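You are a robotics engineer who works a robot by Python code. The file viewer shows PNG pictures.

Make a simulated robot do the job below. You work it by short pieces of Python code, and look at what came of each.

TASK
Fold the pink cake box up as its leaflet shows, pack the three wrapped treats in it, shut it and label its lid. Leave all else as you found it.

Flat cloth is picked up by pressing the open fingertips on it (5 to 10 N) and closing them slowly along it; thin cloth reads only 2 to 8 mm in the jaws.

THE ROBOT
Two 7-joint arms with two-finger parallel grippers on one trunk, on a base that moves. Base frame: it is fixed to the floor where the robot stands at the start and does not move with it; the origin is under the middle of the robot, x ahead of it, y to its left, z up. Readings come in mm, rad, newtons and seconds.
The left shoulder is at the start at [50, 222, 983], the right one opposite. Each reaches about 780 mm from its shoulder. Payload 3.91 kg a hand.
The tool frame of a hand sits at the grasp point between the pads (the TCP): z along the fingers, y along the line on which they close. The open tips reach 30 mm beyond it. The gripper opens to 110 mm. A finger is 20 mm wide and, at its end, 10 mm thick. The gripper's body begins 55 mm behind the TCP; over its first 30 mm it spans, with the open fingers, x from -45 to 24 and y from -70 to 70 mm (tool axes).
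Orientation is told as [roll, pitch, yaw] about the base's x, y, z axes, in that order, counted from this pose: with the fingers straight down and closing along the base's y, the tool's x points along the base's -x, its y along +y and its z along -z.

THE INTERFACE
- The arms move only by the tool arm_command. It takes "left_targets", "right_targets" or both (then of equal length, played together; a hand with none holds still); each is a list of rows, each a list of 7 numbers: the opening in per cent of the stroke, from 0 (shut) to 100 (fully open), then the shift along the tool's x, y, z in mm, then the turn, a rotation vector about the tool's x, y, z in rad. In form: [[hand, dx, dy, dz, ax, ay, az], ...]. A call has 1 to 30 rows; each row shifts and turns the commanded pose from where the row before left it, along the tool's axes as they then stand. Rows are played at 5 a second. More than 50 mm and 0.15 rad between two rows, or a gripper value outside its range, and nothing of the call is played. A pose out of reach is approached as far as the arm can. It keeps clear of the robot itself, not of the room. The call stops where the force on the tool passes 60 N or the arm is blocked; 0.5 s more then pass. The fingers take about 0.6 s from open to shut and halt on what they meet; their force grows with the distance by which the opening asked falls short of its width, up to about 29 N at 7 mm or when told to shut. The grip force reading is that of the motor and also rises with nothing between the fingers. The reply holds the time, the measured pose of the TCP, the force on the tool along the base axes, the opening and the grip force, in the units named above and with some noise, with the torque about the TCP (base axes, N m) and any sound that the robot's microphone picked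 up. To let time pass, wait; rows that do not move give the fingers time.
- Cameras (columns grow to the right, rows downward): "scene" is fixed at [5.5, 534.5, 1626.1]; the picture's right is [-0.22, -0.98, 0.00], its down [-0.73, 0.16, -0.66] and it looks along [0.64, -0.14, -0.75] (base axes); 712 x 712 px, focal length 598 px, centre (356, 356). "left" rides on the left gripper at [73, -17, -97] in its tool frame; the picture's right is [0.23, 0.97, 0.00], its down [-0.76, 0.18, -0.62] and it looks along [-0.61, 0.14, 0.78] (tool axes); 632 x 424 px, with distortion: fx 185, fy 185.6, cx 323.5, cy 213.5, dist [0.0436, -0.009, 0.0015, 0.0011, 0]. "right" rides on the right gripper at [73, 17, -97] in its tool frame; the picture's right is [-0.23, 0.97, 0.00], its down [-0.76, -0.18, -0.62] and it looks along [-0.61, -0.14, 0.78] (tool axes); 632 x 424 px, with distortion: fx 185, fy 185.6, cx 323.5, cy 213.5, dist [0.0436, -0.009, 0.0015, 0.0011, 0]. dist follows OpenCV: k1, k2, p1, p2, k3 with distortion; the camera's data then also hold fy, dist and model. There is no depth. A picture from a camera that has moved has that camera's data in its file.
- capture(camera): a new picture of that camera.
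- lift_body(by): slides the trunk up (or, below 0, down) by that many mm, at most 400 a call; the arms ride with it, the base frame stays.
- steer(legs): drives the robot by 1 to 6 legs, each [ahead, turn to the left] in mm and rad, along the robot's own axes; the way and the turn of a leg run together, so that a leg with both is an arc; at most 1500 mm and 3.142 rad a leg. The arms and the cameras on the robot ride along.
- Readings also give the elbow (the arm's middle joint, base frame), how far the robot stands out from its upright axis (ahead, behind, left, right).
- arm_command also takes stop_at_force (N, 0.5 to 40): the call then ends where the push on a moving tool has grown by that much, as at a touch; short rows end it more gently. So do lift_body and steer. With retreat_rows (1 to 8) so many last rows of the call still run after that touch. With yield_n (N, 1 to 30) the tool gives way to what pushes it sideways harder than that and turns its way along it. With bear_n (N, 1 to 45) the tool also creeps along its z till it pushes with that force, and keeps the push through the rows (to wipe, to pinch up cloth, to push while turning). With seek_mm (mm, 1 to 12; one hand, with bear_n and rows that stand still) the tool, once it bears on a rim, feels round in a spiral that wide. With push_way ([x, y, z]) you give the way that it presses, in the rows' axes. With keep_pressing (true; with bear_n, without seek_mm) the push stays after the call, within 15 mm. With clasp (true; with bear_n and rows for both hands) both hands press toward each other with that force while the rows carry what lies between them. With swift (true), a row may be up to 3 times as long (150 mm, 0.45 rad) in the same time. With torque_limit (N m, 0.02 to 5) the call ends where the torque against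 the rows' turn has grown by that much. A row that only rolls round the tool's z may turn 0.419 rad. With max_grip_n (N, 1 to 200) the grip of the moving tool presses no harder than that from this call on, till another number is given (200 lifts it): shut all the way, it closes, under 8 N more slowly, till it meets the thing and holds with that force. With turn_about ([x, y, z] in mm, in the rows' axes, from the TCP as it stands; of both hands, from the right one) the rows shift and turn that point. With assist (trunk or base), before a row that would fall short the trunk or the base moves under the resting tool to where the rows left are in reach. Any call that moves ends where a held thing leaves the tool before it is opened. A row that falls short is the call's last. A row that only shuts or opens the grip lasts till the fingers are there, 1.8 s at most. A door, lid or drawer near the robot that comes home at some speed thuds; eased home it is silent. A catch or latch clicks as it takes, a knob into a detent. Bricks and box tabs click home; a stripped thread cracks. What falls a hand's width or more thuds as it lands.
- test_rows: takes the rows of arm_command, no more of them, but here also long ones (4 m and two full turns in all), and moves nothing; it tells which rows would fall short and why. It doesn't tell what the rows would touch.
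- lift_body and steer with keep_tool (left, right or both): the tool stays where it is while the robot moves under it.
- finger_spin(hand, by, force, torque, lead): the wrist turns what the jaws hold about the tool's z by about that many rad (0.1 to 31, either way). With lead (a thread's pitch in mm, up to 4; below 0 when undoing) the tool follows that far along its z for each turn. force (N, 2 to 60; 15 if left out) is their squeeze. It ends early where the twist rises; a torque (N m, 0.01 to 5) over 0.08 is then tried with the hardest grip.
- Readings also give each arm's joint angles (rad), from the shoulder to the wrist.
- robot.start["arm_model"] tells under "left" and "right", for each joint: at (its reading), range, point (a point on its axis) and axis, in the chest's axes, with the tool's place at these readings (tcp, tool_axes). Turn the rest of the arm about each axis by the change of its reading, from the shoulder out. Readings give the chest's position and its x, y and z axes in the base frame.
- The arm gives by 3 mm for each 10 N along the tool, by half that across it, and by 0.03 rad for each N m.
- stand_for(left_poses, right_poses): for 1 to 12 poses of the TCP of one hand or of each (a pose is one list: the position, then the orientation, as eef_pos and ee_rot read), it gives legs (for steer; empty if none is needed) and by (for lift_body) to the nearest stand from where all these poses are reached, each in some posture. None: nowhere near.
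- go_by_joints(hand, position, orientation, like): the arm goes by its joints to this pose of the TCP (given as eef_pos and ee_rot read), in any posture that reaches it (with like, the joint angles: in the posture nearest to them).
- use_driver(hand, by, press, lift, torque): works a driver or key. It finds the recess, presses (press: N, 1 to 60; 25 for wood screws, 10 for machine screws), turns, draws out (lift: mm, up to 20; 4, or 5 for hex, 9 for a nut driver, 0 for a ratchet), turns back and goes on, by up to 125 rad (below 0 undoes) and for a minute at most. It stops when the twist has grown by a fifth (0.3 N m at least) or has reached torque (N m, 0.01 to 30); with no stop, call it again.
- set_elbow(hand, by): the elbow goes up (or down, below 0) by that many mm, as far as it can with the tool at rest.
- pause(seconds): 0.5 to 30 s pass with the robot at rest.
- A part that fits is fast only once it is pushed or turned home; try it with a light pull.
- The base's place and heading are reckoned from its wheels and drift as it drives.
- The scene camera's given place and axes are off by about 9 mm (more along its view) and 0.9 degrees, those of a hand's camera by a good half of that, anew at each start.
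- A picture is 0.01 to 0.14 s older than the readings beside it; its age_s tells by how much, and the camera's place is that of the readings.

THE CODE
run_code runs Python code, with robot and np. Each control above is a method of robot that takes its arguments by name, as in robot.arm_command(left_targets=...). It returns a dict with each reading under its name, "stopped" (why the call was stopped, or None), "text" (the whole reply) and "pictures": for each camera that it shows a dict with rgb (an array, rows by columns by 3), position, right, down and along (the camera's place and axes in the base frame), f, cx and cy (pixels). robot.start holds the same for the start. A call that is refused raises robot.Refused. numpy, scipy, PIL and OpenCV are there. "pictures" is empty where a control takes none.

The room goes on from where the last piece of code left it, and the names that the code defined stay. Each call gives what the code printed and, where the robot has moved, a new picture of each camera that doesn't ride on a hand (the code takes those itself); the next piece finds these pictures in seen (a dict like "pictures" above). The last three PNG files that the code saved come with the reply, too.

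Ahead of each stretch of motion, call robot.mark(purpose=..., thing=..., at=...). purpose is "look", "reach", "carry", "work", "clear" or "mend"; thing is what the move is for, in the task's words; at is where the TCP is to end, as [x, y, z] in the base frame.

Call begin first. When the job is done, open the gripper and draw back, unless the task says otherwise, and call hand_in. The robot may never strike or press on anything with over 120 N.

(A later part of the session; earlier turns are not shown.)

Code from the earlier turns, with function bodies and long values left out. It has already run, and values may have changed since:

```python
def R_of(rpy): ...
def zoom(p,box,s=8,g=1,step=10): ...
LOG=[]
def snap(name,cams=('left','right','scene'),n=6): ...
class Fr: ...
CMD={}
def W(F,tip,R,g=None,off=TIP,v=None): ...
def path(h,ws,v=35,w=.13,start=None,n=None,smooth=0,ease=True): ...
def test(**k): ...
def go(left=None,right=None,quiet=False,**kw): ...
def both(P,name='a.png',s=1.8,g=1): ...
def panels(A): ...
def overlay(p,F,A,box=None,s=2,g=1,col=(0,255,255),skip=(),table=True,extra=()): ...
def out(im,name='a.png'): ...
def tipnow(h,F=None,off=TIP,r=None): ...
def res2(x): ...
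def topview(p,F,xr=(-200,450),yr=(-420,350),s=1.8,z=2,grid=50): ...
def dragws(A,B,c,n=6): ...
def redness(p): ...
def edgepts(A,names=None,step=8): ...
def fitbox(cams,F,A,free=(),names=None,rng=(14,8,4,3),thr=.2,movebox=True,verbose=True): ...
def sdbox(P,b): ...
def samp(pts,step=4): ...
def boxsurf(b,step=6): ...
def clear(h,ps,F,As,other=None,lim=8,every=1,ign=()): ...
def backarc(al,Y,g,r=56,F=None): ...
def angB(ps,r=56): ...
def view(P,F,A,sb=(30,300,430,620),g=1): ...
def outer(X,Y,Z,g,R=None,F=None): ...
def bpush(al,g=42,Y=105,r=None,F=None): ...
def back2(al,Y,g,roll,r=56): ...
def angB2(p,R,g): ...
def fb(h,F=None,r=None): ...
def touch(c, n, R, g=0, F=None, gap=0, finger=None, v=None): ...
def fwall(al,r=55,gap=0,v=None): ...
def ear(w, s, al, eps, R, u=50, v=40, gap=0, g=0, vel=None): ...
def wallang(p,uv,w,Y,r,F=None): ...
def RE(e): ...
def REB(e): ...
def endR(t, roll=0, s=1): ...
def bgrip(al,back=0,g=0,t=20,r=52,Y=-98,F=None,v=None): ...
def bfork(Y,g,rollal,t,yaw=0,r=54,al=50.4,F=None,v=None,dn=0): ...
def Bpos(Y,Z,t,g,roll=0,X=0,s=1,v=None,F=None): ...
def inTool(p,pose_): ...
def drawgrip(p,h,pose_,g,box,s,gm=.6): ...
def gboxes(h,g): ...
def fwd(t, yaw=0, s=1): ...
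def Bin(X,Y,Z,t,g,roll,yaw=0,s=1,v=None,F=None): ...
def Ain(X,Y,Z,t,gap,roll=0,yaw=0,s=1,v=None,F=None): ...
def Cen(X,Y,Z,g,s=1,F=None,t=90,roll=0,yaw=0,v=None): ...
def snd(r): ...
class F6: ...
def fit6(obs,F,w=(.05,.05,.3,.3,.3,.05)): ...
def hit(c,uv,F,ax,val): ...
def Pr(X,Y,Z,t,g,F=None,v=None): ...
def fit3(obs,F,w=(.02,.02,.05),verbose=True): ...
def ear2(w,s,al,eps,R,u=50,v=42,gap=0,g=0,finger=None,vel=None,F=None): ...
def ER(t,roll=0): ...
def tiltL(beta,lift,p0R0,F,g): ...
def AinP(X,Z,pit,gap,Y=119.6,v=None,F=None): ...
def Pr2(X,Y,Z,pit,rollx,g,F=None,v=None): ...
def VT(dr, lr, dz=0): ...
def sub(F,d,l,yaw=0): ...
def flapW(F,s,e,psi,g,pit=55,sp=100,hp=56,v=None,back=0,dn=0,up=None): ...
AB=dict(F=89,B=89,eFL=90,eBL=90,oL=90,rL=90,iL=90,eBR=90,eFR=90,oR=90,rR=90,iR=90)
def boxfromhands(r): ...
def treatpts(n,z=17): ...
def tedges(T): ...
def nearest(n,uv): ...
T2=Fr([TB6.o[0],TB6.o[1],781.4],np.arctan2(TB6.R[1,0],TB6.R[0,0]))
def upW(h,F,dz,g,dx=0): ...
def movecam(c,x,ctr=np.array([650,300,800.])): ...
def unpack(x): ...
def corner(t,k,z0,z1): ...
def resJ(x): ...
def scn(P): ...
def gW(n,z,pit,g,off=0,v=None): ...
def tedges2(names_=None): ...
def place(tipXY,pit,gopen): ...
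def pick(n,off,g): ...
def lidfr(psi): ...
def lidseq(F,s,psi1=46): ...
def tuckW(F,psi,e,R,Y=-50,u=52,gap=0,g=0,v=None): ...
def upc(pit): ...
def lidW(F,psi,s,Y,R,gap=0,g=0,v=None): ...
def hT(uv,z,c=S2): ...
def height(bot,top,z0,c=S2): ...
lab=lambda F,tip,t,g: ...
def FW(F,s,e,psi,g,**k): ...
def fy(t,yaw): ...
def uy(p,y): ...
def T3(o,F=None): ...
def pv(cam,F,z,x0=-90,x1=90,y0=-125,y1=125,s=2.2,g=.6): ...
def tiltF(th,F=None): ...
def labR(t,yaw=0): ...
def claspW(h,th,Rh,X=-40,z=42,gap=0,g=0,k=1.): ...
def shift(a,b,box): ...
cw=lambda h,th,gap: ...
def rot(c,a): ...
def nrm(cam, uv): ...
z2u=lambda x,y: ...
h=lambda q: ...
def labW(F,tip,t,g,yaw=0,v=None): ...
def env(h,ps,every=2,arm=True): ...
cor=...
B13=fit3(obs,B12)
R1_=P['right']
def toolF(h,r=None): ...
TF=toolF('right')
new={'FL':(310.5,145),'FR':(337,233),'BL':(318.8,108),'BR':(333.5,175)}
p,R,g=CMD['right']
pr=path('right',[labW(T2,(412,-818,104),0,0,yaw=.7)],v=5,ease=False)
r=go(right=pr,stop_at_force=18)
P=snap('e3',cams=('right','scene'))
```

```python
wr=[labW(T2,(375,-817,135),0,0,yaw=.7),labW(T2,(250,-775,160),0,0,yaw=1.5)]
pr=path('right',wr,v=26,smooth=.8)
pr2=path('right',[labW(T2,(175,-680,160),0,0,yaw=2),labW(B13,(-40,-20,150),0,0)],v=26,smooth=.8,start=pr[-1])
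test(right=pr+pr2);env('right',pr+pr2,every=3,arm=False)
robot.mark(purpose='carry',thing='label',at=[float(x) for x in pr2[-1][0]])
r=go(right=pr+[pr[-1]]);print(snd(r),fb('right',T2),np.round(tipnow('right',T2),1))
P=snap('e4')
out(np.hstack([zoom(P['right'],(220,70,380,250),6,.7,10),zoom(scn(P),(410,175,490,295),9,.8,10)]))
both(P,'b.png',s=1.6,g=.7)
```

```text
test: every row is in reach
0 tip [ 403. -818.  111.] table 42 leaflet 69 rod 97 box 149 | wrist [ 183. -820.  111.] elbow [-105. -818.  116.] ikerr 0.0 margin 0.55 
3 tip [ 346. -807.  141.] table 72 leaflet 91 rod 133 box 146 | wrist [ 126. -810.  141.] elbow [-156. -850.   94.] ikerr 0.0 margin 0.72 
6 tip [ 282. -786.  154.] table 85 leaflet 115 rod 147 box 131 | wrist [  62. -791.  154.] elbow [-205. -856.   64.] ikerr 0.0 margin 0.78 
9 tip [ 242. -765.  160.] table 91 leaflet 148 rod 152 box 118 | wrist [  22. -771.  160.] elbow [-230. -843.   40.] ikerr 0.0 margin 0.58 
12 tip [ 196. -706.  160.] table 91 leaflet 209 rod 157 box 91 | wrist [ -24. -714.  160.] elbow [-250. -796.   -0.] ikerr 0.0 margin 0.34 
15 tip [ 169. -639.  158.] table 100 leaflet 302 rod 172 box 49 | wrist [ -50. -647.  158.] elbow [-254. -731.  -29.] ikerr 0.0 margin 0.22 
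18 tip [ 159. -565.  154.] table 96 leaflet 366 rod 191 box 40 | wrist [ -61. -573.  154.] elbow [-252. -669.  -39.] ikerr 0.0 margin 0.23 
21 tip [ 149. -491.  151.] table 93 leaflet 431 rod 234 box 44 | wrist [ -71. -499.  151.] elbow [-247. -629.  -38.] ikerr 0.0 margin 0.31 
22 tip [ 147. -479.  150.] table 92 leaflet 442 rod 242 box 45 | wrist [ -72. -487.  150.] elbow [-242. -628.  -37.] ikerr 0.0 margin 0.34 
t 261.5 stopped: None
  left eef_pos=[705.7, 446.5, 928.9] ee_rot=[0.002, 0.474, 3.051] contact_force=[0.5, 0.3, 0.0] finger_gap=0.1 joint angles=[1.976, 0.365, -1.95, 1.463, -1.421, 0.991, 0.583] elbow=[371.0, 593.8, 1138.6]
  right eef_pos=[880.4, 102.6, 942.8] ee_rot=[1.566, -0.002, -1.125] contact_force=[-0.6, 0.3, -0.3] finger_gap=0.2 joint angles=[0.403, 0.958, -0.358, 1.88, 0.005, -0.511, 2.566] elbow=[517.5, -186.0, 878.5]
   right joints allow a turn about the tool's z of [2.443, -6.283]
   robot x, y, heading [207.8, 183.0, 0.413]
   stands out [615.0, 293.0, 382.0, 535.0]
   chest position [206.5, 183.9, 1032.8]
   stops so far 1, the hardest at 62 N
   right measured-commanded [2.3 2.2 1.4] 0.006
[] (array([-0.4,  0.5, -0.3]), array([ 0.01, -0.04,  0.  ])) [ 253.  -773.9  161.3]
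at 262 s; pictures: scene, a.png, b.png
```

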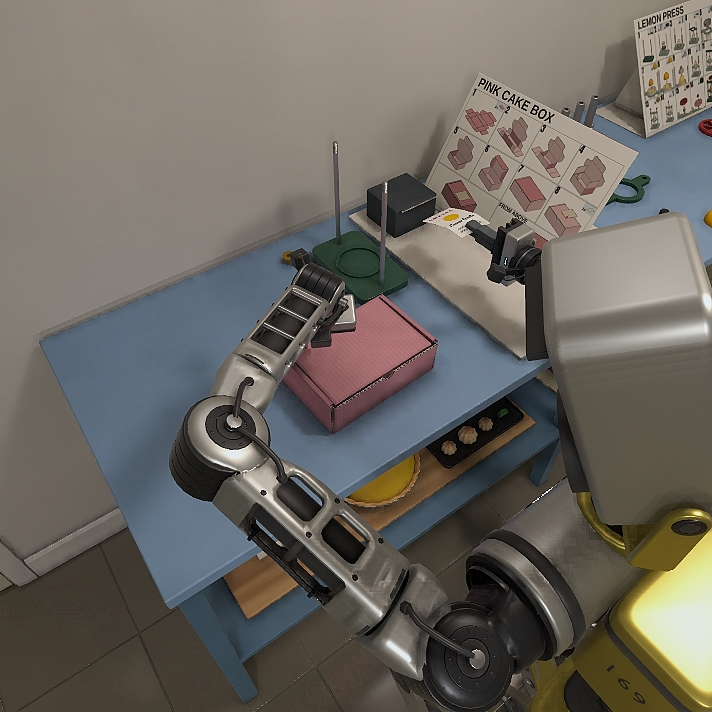

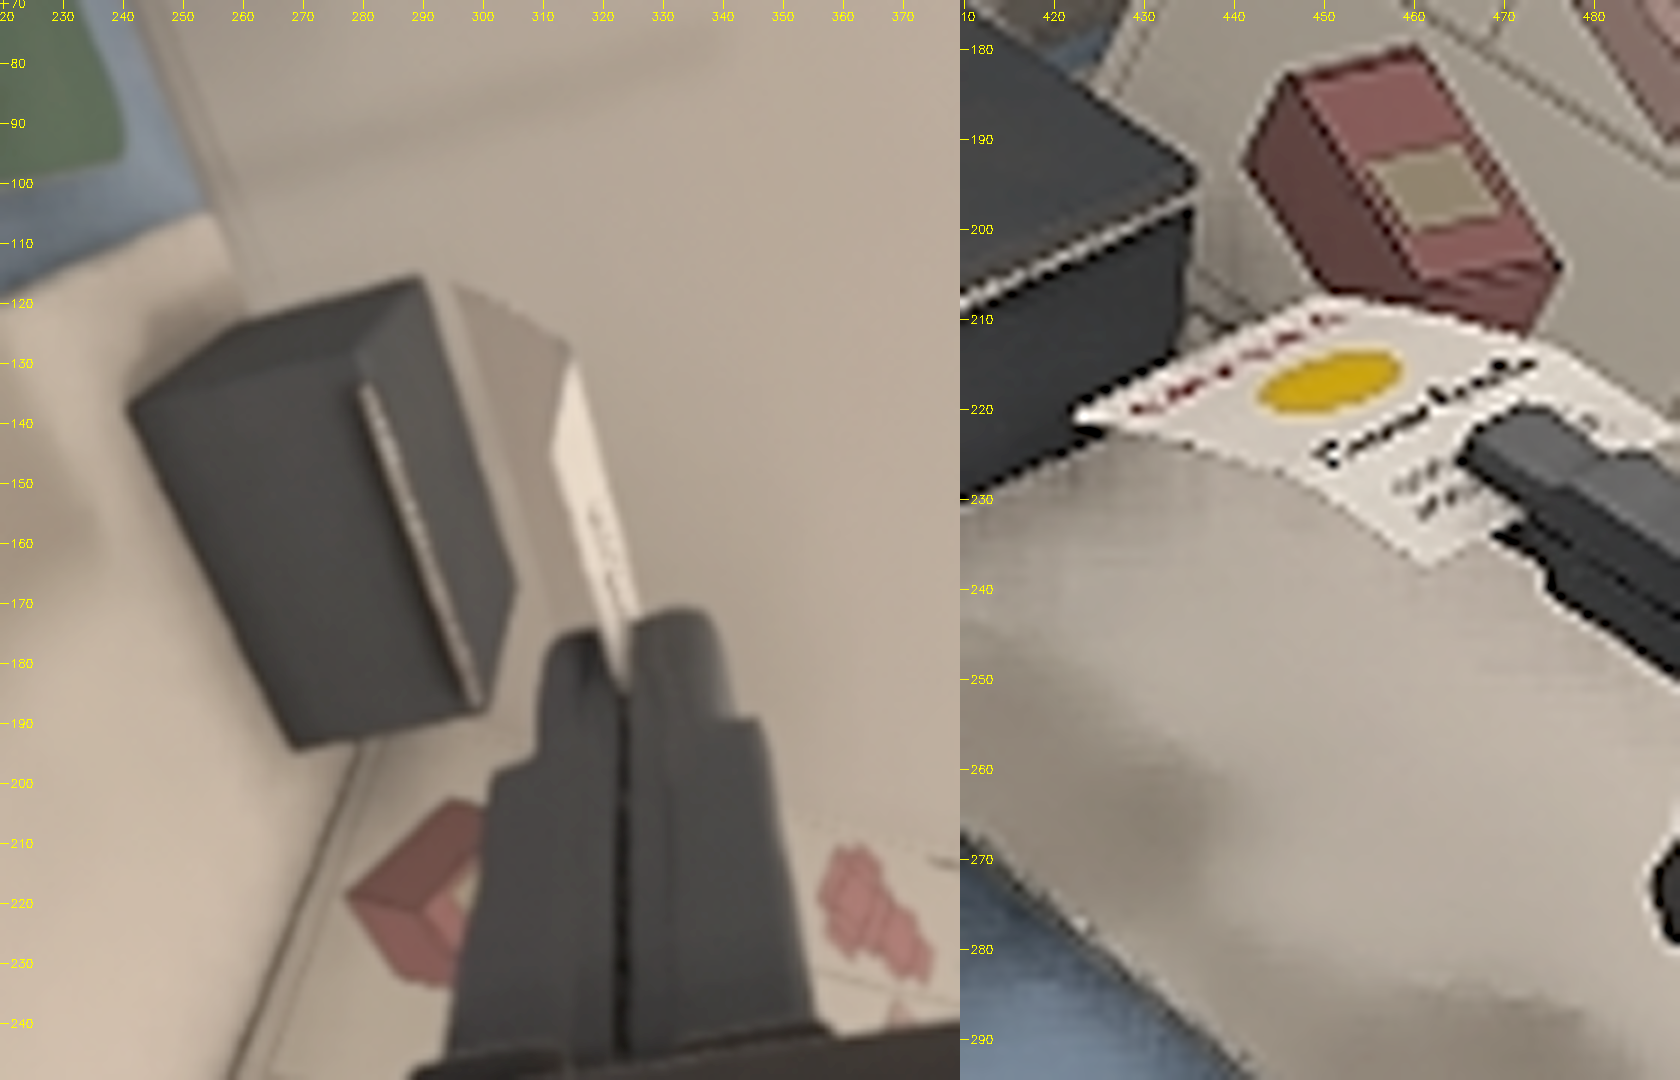

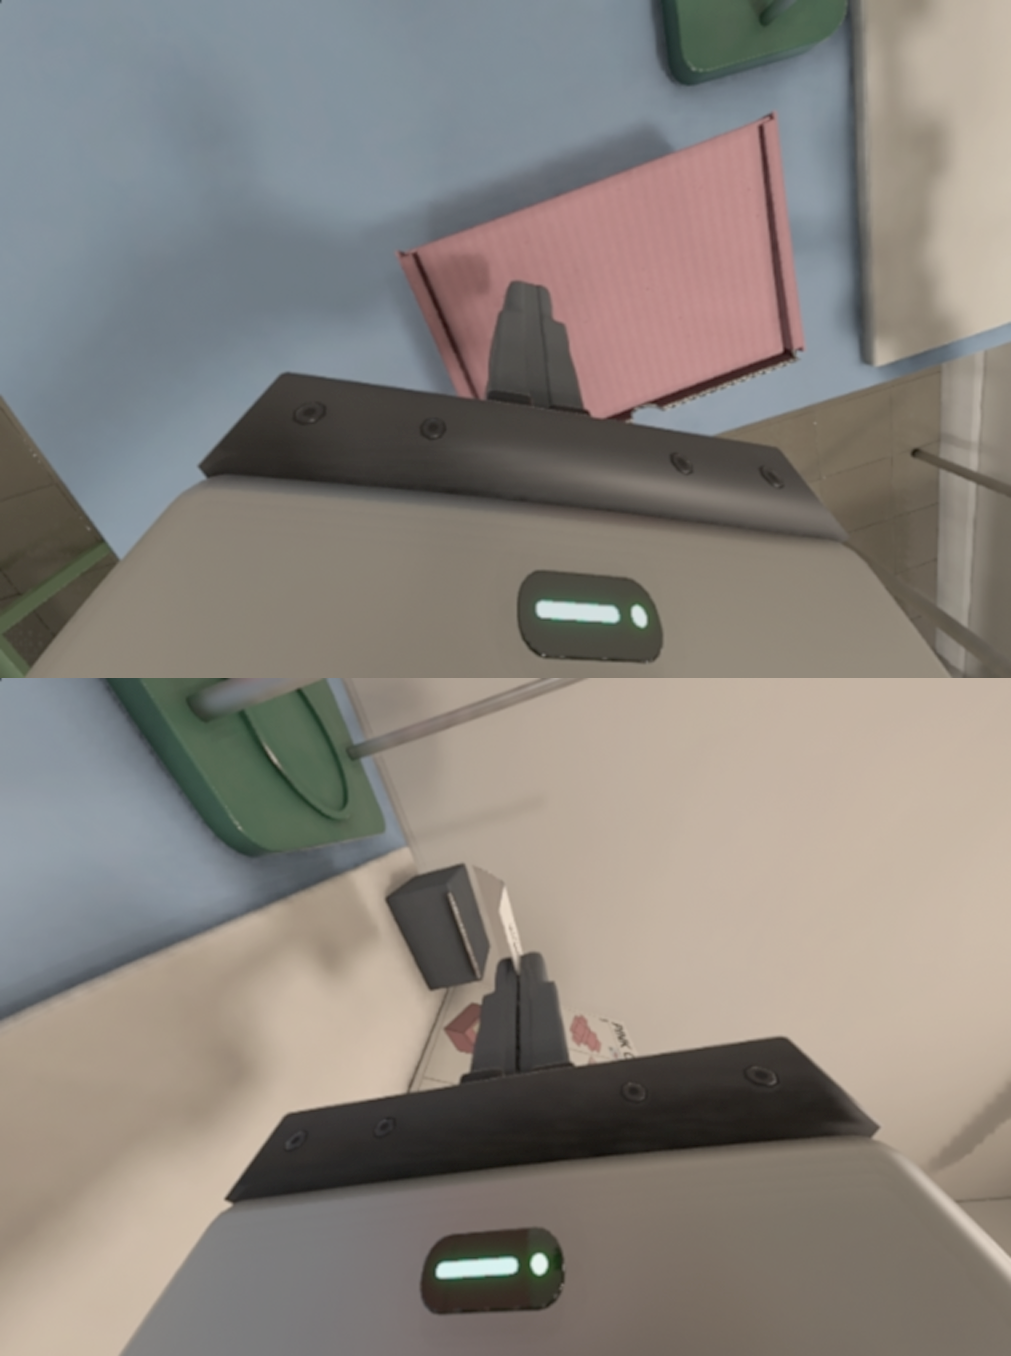

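```python
Rr,S=P['right'],scn(P);TF=toolF('right')
print('near L',T3([(Rr,311.3,145),(S,461.5,238)],TF),'far L',T3([(Rr,294.5,116.5),(S,421.8,220.6)],TF),'hinge L',T3([(Rr,315,127.5),(S,449,228.5)],TF))
print('by x=38:',[np.round(hit(Rr,uv,TF,0,38),1) for uv in[(311.3,145),(315,127.5),(305.5,121),(294.5,116.5)]])
print('scene far R / far L at y=-27',[np.round(hit(S,uv,TF,1,-27),1) for uv in[(449.5,207),(421.8,220.6)]], 'near L',np.round(hit(S,(461.5,238),TF,1,0),1))
```

```text
near L [38.7 -0.8  8.9] far L [ 35.4 -26.  121.4] hinge L [38.4  0.4 43.7]
by x=38: [array([38. , -0.3,  9.3]), array([38. ,  0.3, 44.9]), array([38. , -9.1, 73.4]), array([ 38. , -23.1, 105.7])]
scene far R / far L at y=-27 [array([-41.9, -27. , 121.5]), array([ 34.3, -27. , 122.5])] near L [40.6  0.   7.9]
at 262 s; pictures: none, as the robot has not moved
```

```python
A=dict(AB,F=87,B=89.5,lid=91.5,tuck=90,dL=90,dR=90)
wr=[labW(T2,(188,-700,160),2,0,yaw=2),labW(B13,(-30,-85,150),6,0,yaw=1),labW(B13,(-29.5,-19.6,132),8,0,yaw=1.3,v=16)]
pr=path('right',wr,v=28,smooth=1.)
LAB=np.array([[38.6,0,9.5],[-39.5,0,9.5],[35.6,-26,121.5],[-41.9,-26,121.5]])
for p,R,g in pr[::2]+pr[-1:]:
    q=T2.inv(LAB@R.T+p);print(np.round(q[2:]).tolist(),end=' ')
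print()
clear('right',pr,B13,A,other=[CMD['left']],lim=30);test(right=pr)
low=path('right',[labW(B13,(-37.5,-19.6,90),10,0,yaw=1.3),labW(B13,(-85,-19.6,100),10,8,yaw=1.3)],start=pr[-1]);test(right=pr+low)
robot.mark(purpose='carry',thing='label',at=[float(x) for x in pr[-1][0]])
r=go(right=pr+[pr[-1]]*2);print(snd(r),fb('right',B13),np.round(tipnow('right',B13),1))
P=snap('e5')
tg=[(-58,18),(-58,-58),(58,-58),(58,18)];zl=lambda x:78+(x-76)*.023
EX=[(B13.p((*tg[i],zl(tg[i][0]))),B13.p((*tg[(i+1)%4],zl(tg[(i+1)%4][0])))) for i in range(4)]
out(np.vstack([overlay(P['left'],B13,None,(230,50,560,280),4,.8,table=False,extra=EX),overlay(P['right'],B13,None,(150,50,480,230),4,.7,table=False,extra=EX)]))
out(overlay(scn(P),B13,None,(300,280,480,440),7,.8,table=False,extra=EX),'b.png')
```

```text
[[332.0, -727.0, 134.0], [334.0, -804.0, 134.0]] [[297.0, -685.0, 132.0], [300.0, -762.0, 132.0]] [[273.0, -638.0, 128.0], [276.0, -716.0, 128.0]] [[262.0, -585.0, 123.0], [266.0, -662.0, 123.0]] [[252.0, -532.0, 118.0], [256.0, -609.0, 118.0]] [[245.0, -489.0, 110.0], [250.0, -567.0, 110.0]] [[244.0, -460.0, 101.0], [248.0, -537.0, 101.0]] [[243.0, -437.0, 94.0], [247.0, -515.0, 94.0]] [[243.0, -437.0, 94.0], [247.0, -515.0, 94.0]] 
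test: every row is in reach
test: every row is in reach
t 265.0 stopped: None
  left eef_pos=[705.7, 446.3, 928.7] ee_rot=[0.003, 0.473, 3.051] contact_force=[-0.5, -0.6, -0.6] finger_gap=0.1 joint angles=[1.976, 0.365, -1.951, 1.463, -1.421, 0.991, 0.583] elbow=[371.0, 593.8, 1138.6]
  right eef_pos=[674.9, 334.0, 918.0] ee_rot=[1.426, 0.0, -1.092] contact_force=[0.0, 0.1, 0.2] finger_gap=0.2 joint angles=[0.497, 0.237, -0.846, 2.161, -0.497, -1.314, 2.4] elbow=[500.2, 9.8, 781.6]
   right joints allow a turn about the tool's z of [0.873, -6.283]
   robot x, y, heading [207.8, 183.0, 0.413]
   stands out [604.0, 293.0, 382.0, 346.0]
   chest position [206.6, 183.8, 1032.9]
   stops so far 1, the hardest at 62 N
   right measured-commanded [ 0.3 -0.1  0.4] 0.006
[] (array([0. , 0.1, 0.2]), array([ 0.03, -0.  , -0.03])) [-29.3 -19.7 132.3]
at 265 s; pictures: scene, a.png, b.png
```

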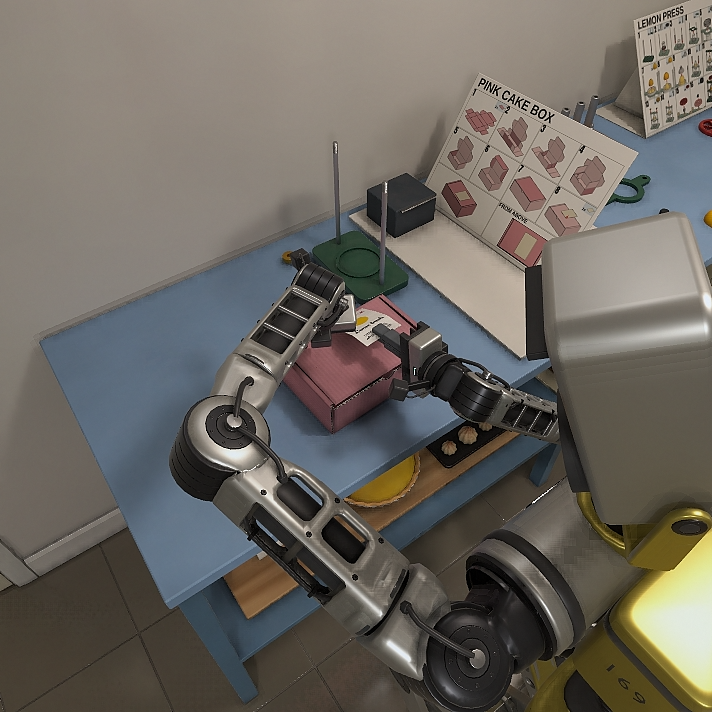

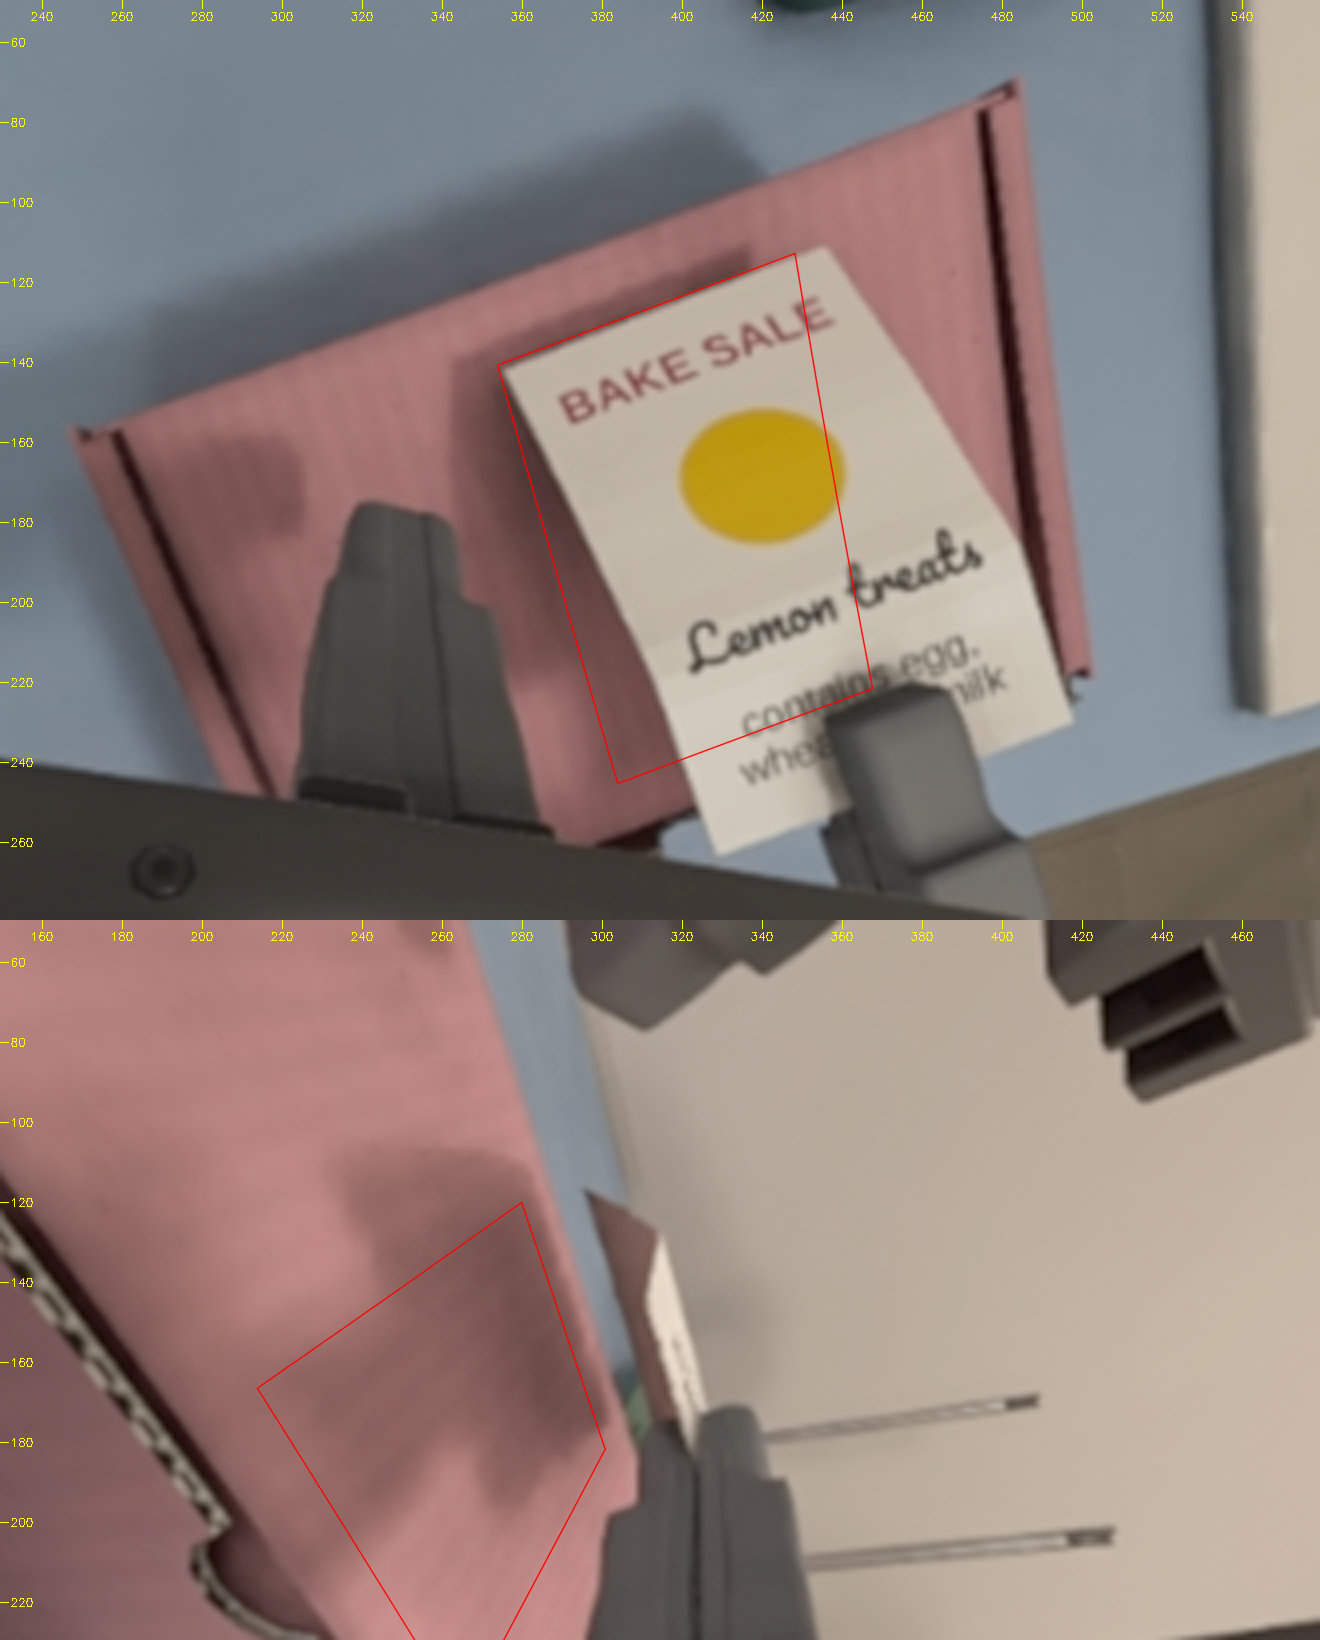

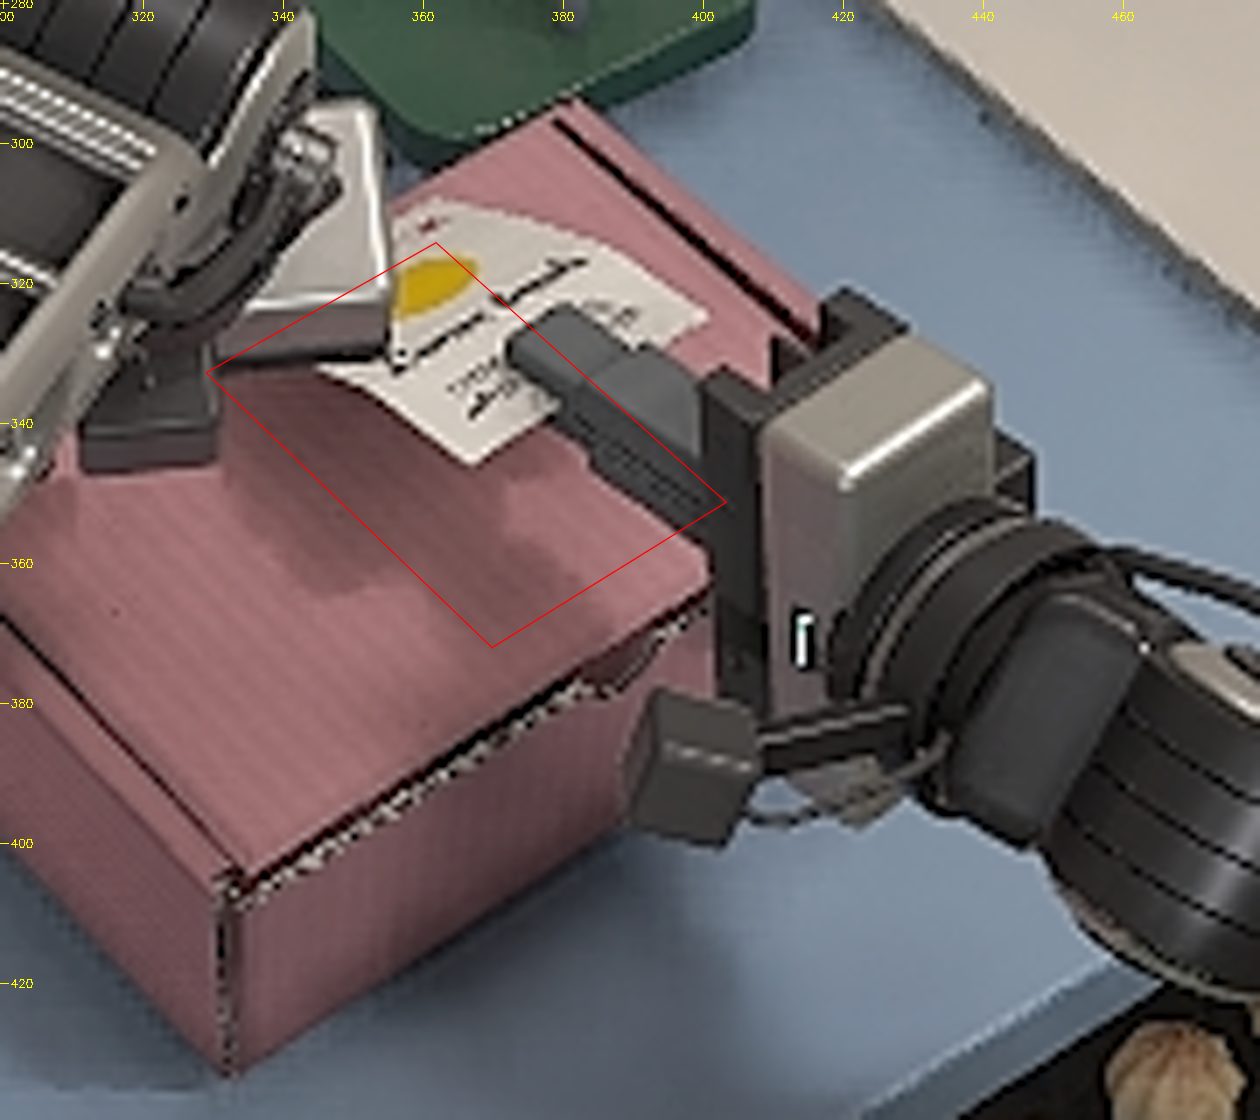

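```python
L,Rr,S=P['left'],P['right'],scn(P)
print('far L',T3([(L,354.3,141.5),(Rr,295.5,116.7)],B13),'far R',T3([(L,436,110.4),(S,362,307.7)],B13))
print('near L',T3([(L,409,263.3),(S,367,346)],B13),T3([(L,409,263.3),(S,367,346),(Rr,311.3,145)],B13),'near R',T3([(L,498,229.8),(S,401,324.5)],B13))
print('box BR',T3([(L,484.8,69),(S,381,292.5)],B13),'BL',np.round(hit(L,(246.7,156),B13,2,78),1),'FR',np.round(hit(L,(503.5,218.5),B13,2,78),1),'BR',np.round(hit(L,(484.8,69),B13,2,78),1))
print('left cam only',[np.round(hit(L,uv,B13,2,z),1) for uv,z in[((354.3,141.5),93),((436,110.4),93),((409,263.3),134),((498,229.8),134)]])
TF=toolF('right');print('by hand',np.round(B13.inv(TF.p(LAB)),1).tolist())
```

```text
far L [56.1 20.6 95.8] far R [ 56.9 -56.1  93.7]
near L [-49.3  18.8 132.4] [-49.2  18.7 134.3] near R [-48.2 -56.8 133. ]
box BR [  77.6 -119.9   78.7] BL [ 77.5 117.7  78. ] FR [ -76.1 -117.7   78. ] BR [  76.6 -116.9   78. ]
left cam only [array([56.3, 22.6, 93. ]), array([ 56.6, -54.1,  93. ]), array([-47.6,  21. , 134. ]), array([-47. , -53.9, 134. ])]
by hand [[-50.6, 18.3, 135.2], [-48.6, -59.7, 135.2], [56.5, 18.0, 93.3], [58.5, -59.4, 93.3]]
at 265 s; pictures: none, as the robot has not moved
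```

```python
Yl=-21.3
wr=[labW(B13,(-28.5,Yl,116),8,0,yaw=.8),labW(B13,(-33,Yl,102),9,0,yaw=.8),labW(B13,(-36,Yl,89.5),10,0,yaw=.8)]
pr=path('right',wr,n=9,smooth=.1)
RW=upc(68)
wl=[W(B13,(42,20,128),uy(65,-14),20),W(B13,(48,-20.5,108),RW,36)]
pl=path('left',wl,n=9,smooth=.4)
wp=[W(B13,(48,-20.5,81),RW,36),W(B13,(-42,-20.5,78),RW,36)]
clear('left',pl,B13,A,other=pr,lim=25)
test(left=pl+path('left',wp,start=pl[-1]),right=pr+path('right',[labW(B13,(-85,Yl,100),10,8),labW(B13,(-120,-140,130),10,30)],start=pr[-1]))
robot.mark(purpose='carry',thing='label',at=[float(x) for x in pr[-1][0]])
r=go(left=pl+[pl[-1]],right=pr+[pr[-1]]);print(snd(r),fb('right',B13),np.round(tipnow('right',B13),1),np.round(tipnow('left',B13),1))
P=snap('e6')
out(np.vstack([overlay(P['left'],B13,None,(130,70,500,290),3.6,.8,table=False,extra=EX),overlay(P['right'],B13,None,(180,40,510,220),4.037,.7,table=False,extra=EX)[:,:1332]]))
```

```text
test: right hand would fall short: row 15, 16 (row 15: joint 4 at its end (1 is at the shoulder); short by 31.0 mm and 0.0 rad; the last pose is in reach with the trunk moved by 100.0 mm; with assist the robot looks for a place from which the rows are in reach)
t 267.4 stopped: None
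  left eef_pos=[759.0, 377.7, 913.3] ee_rot=[-0.007, 0.365, -2.691] contact_force=[0.1, -0.4, 0.0] finger_gap=39.8 joint angles=[1.901, -0.112, -1.993, 0.92, -1.349, 1.237, 1.038] elbow=[439.0, 471.7, 1121.7]
  right eef_pos=[670.4, 330.2, 875.7] ee_rot=[1.395, 0.003, -1.099] contact_force=[1.0, 0.0, 0.6] finger_gap=0.2 joint angles=[0.412, 0.267, -0.876, 2.126, -0.564, -1.255, 2.477] elbow=[485.0, -6.0, 773.4]
   left joints allow a turn about the tool's z of [4.014, -1.92]
   right joints allow a turn about the tool's z of [0.873, -6.283]
   robot x, y, heading [207.8, 183.0, 0.413]
   stands out [638.0, 293.0, 293.0, 353.0]
   chest position [206.2, 183.3, 1034.3]
   stops so far 1, the hardest at 62 N
   left measured-commanded [-2.   1.7 -3.9] 0.02
   right measured-commanded [ 0.8  0.2 -0.4] 0.005
[] (array([ 0.9, -0.4,  0.6]), array([-0.02, -0.01,  0.  ])) [-35.2 -21.4  89.1] [ 46.4 -17.9 103.9]
at 267 s; pictures: scene, a.png
```

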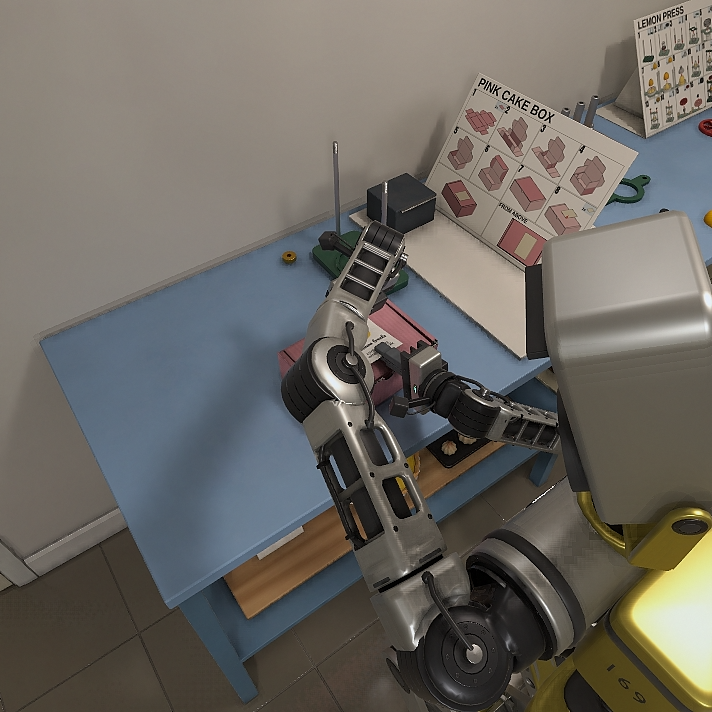

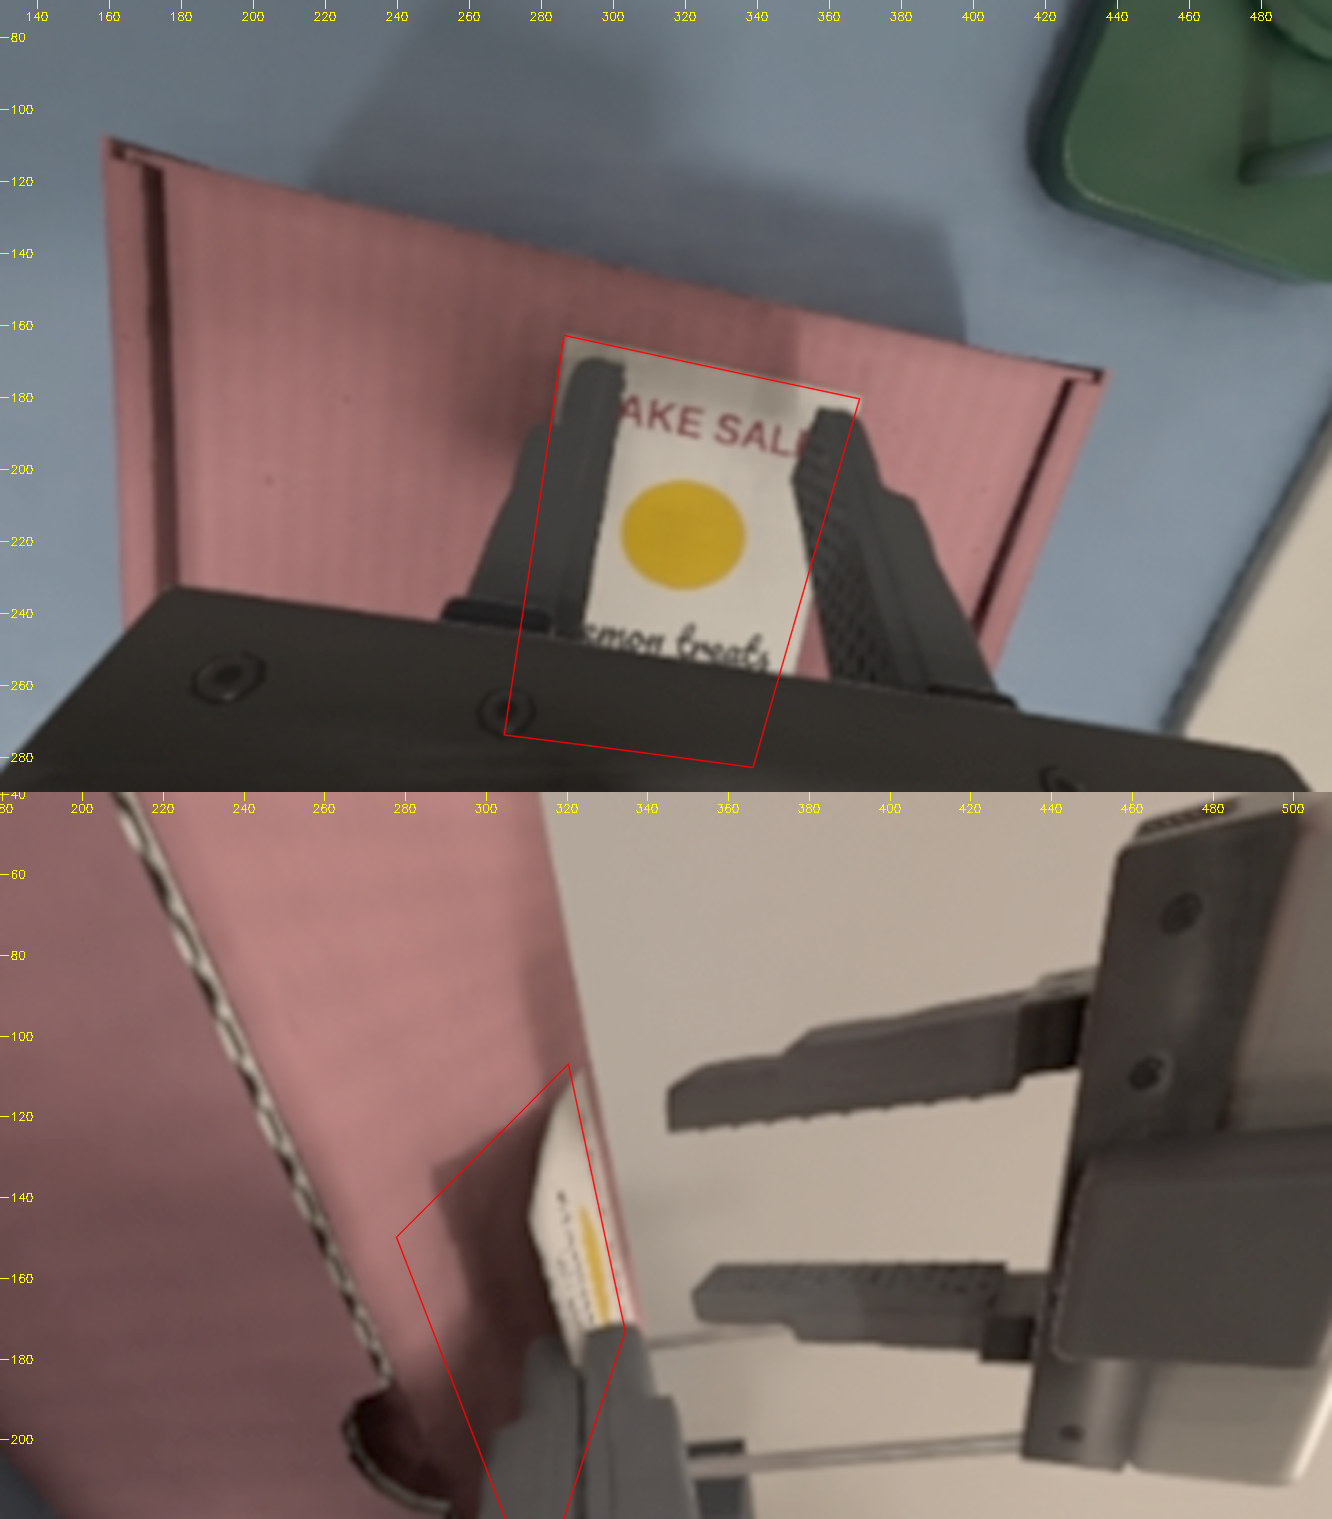

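```python
pl=path('left',[W(B13,(49,-22,88),RW,36,v=8),W(B13,(49,-22,78.5),RW,36,v=3)],ease=False)
robot.mark(purpose='work',thing='label on the lid',at=[float(x) for x in pl[-1][0]])
r=go(left=pl+[pl[-1]]*2,stop_at_force=15);print(snd(r),fb('left',B13),fb('right',B13),np.round(tipnow('left',B13),1))
for way in([labW(B13,(-76,Yl,101),10,8),labW(B13,(-78,-110,130),14,25,yaw=6),labW(B13,(-45,-215,160),20,50,yaw=10)],[labW(B13,(-76,Yl,101),10,8),labW(B13,(-80,-110,130),22,25,yaw=15),labW(B13,(-60,-200,160),32,50,yaw=25)]):
    q=path('right',way,v=30,smooth=.5);test(right=q)
P=snap('e7')
out(np.vstack([overlay(P['left'],B13,None,(130,70,500,290),3.6,.8,table=False,extra=EX),zoom(P['right'],(230,80,452,200),6,.7,20)]))
```

```text
t 269.4 stopped: None
  left eef_pos=[761.9, 376.3, 892.5] ee_rot=[-0.001, 0.37, -2.692] contact_force=[-2.8, -0.1, 12.1] finger_gap=40.0 joint angles=[1.862, -0.112, -2.011, 0.934, -1.375, 1.194, 1.061] elbow=[445.5, 476.7, 1112.5]
  right eef_pos=[670.4, 330.3, 875.9] ee_rot=[1.397, 0.003, -1.099] contact_force=[1.1, 0.9, -0.1] finger_gap=0.2 joint angles=[0.414, 0.267, -0.876, 2.124, -0.562, -1.253, 2.477] elbow=[485.0, -6.0, 773.4]
   left joints allow a turn about the tool's z of [4.014, -1.92]
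   robot x, y, heading [207.8, 183.0, 0.413]
   stands out [638.0, 293.0, 293.0, 353.0]
   chest position [205.8, 183.1, 1034.6]
   stops so far 1, the hardest at 62 N
   left measured-commanded [-0.7  1.3  4.8] 0.014
[] (array([-2.6,  1.1, 12.1]), array([-0.05,  0.04, -0.02])) (array([ 1.4,  0.3, -0.1]), array([ 0.01, -0.03, -0.01])) [ 48.6 -20.6  83.1]
test: every row is in reach
test: every row is in reach
at 269 s; pictures: scene, a.png
```

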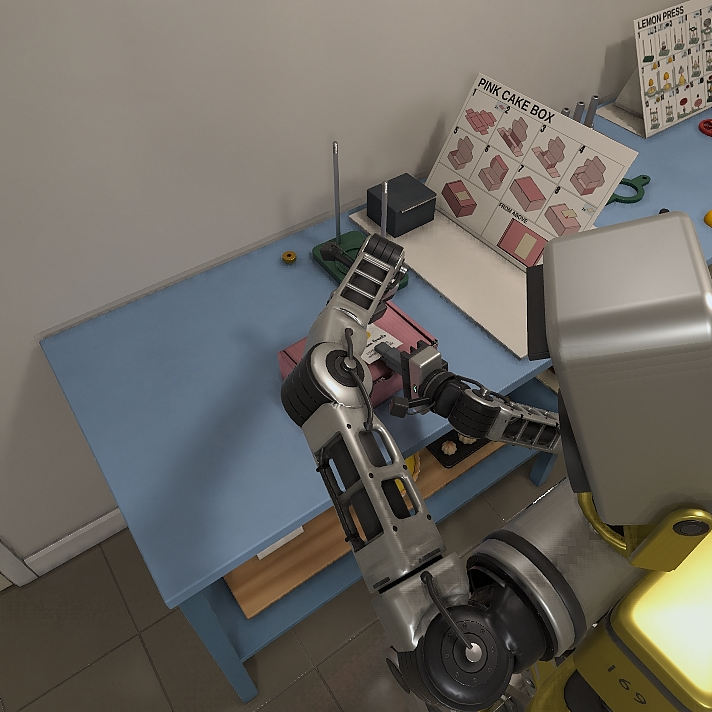

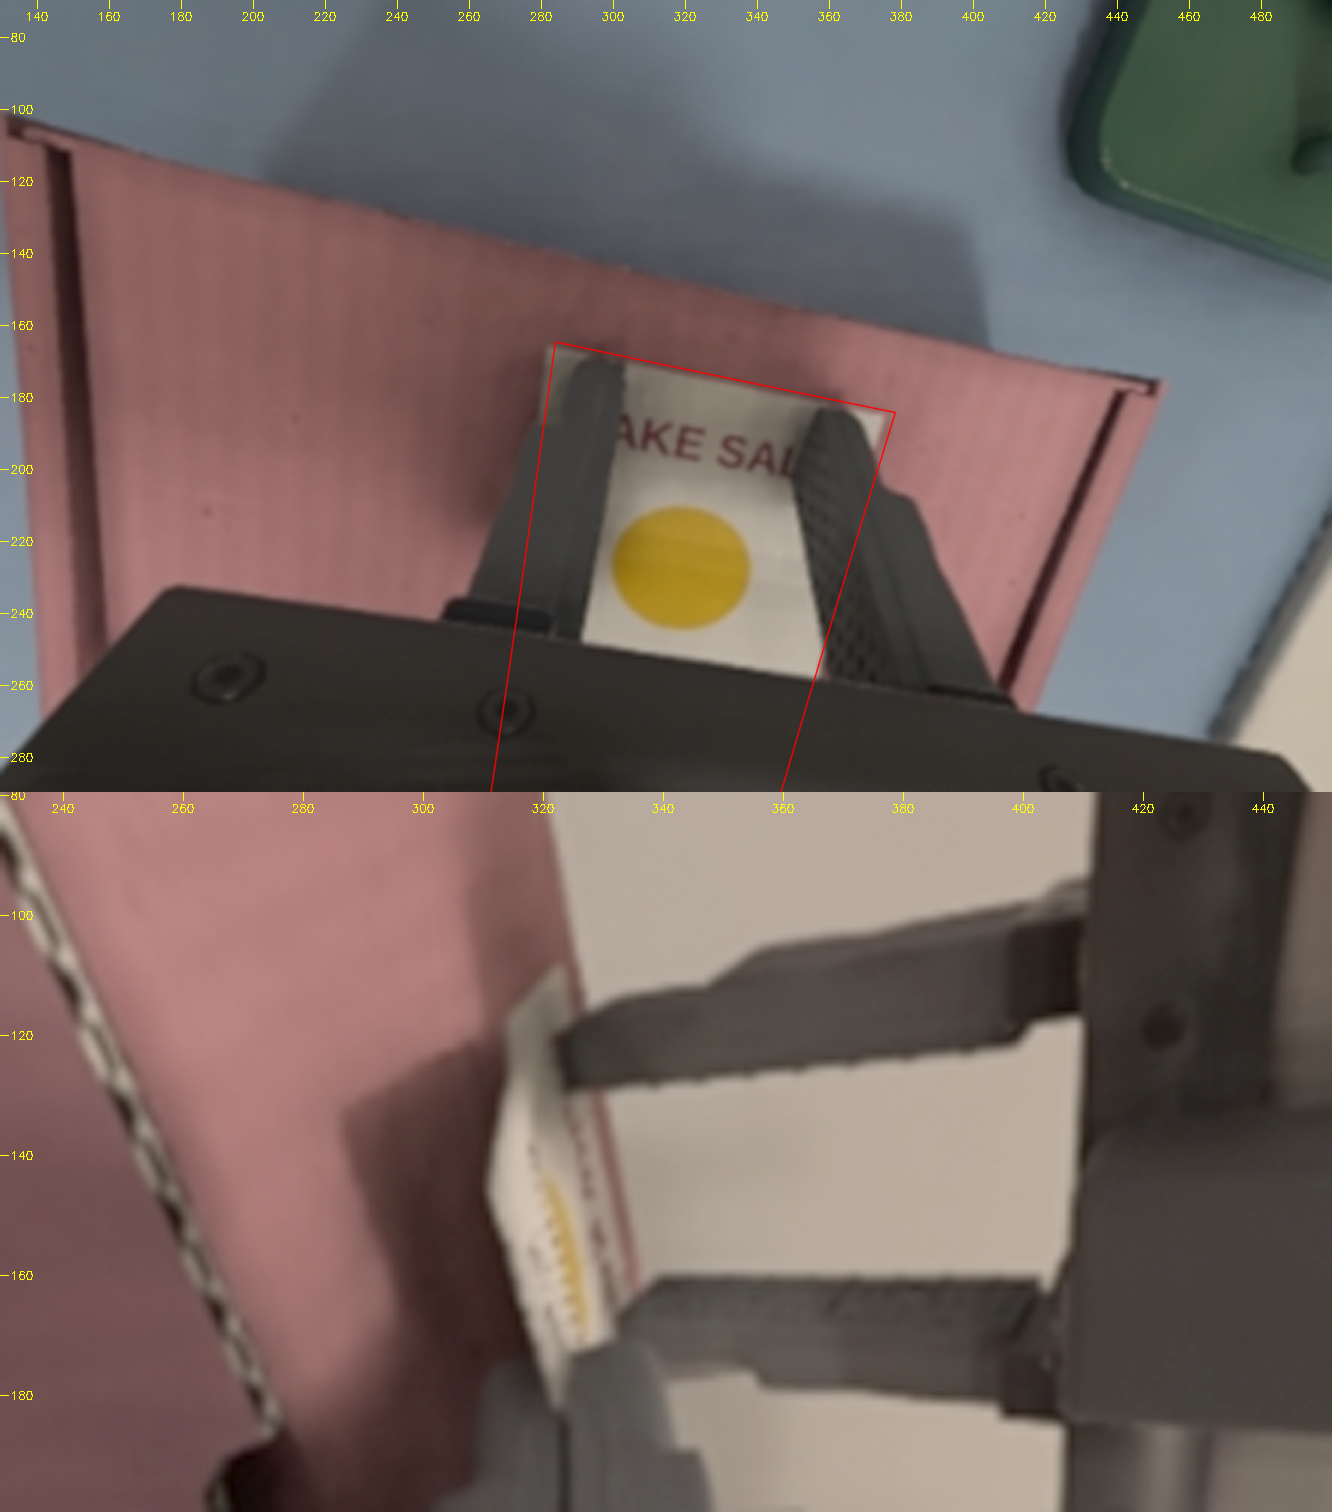

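```python
p,R,g=CMD['right'];p0=(p,R,5.)
way=[labW(B13,(-48,Yl,93.5),10,6,yaw=.8,v=10),labW(B13,(-76,Yl,100),10,8,yaw=.8,v=20),labW(B13,(-80,-110,130),22,35,yaw=15),labW(B13,(-62,-205,165),32,70,yaw=25)]
pr=[p0]+path('right',way,v=32,smooth=.5,start=p0)
clear('right',pr[3:],B13,A,other=[CMD['left']],lim=12);test(right=pr)
robot.mark(purpose='clear',thing='label',at=[float(x) for x in pr[-1][0]])
r=go(right=pr);print(snd(r),fb('left',B13),fb('right',B13),np.round(tipnow('left',B13),1))
P=snap('e8')
out(np.vstack([overlay(P['left'],B13,None,(130,70,500,290),3.6,.8,table=False,extra=EX),zoom(P['right'],(200,0,533,220),4,.7,20)]))
out(overlay(scn(P),B13,None,(300,280,480,440),7,.8,table=False,extra=EX),'b.png')
```

```text
0 [-68. -22.  98.] {'f-:F': 8.0, 'f-:lid': 8.6, 'f-:tuck': 8.6}
1 [-77. -36. 105.] {'f-:F': 10.7}
test: every row is in reach
t 273.1 stopped: None
  left eef_pos=[761.9, 376.3, 892.5] ee_rot=[-0.001, 0.37, -2.692] contact_force=[-1.9, -0.3, 11.3] finger_gap=40.0 joint angles=[1.864, -0.112, -2.011, 0.932, -1.375, 1.196, 1.061] elbow=[445.4, 473.8, 1111.0]
  right eef_pos=[739.2, 148.1, 963.5] ee_rot=[1.014, -0.003, -0.674] contact_force=[0.5, -0.4, -0.1] finger_gap=77.1 joint angles=[0.538, 1.066, -0.215, 2.206, 1.134, -1.14, 1.85] elbow=[529.5, -199.0, 916.7]
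   right joints allow a turn about the tool's z of [1.745, -4.887]
   robot x, y, heading [207.8, 183.0, 0.413]
   stands out [638.0, 293.0, 293.0, 555.0]
   chest position [206.4, 182.9, 1033.6]
   stops so far 1, the hardest at 62 N
   right measured-commanded [2.1 1.  1.2] 0.008
[] (array([-1.8,  0.6, 11.3]), array([-0.05,  0.04,  0.01])) (array([ 0.3, -0.6, -0.1]), array([-0.  , -0.01,  0.02])) [ 48.6 -20.6  83.1]
at 273 s; pictures: scene, a.png, b.png
```

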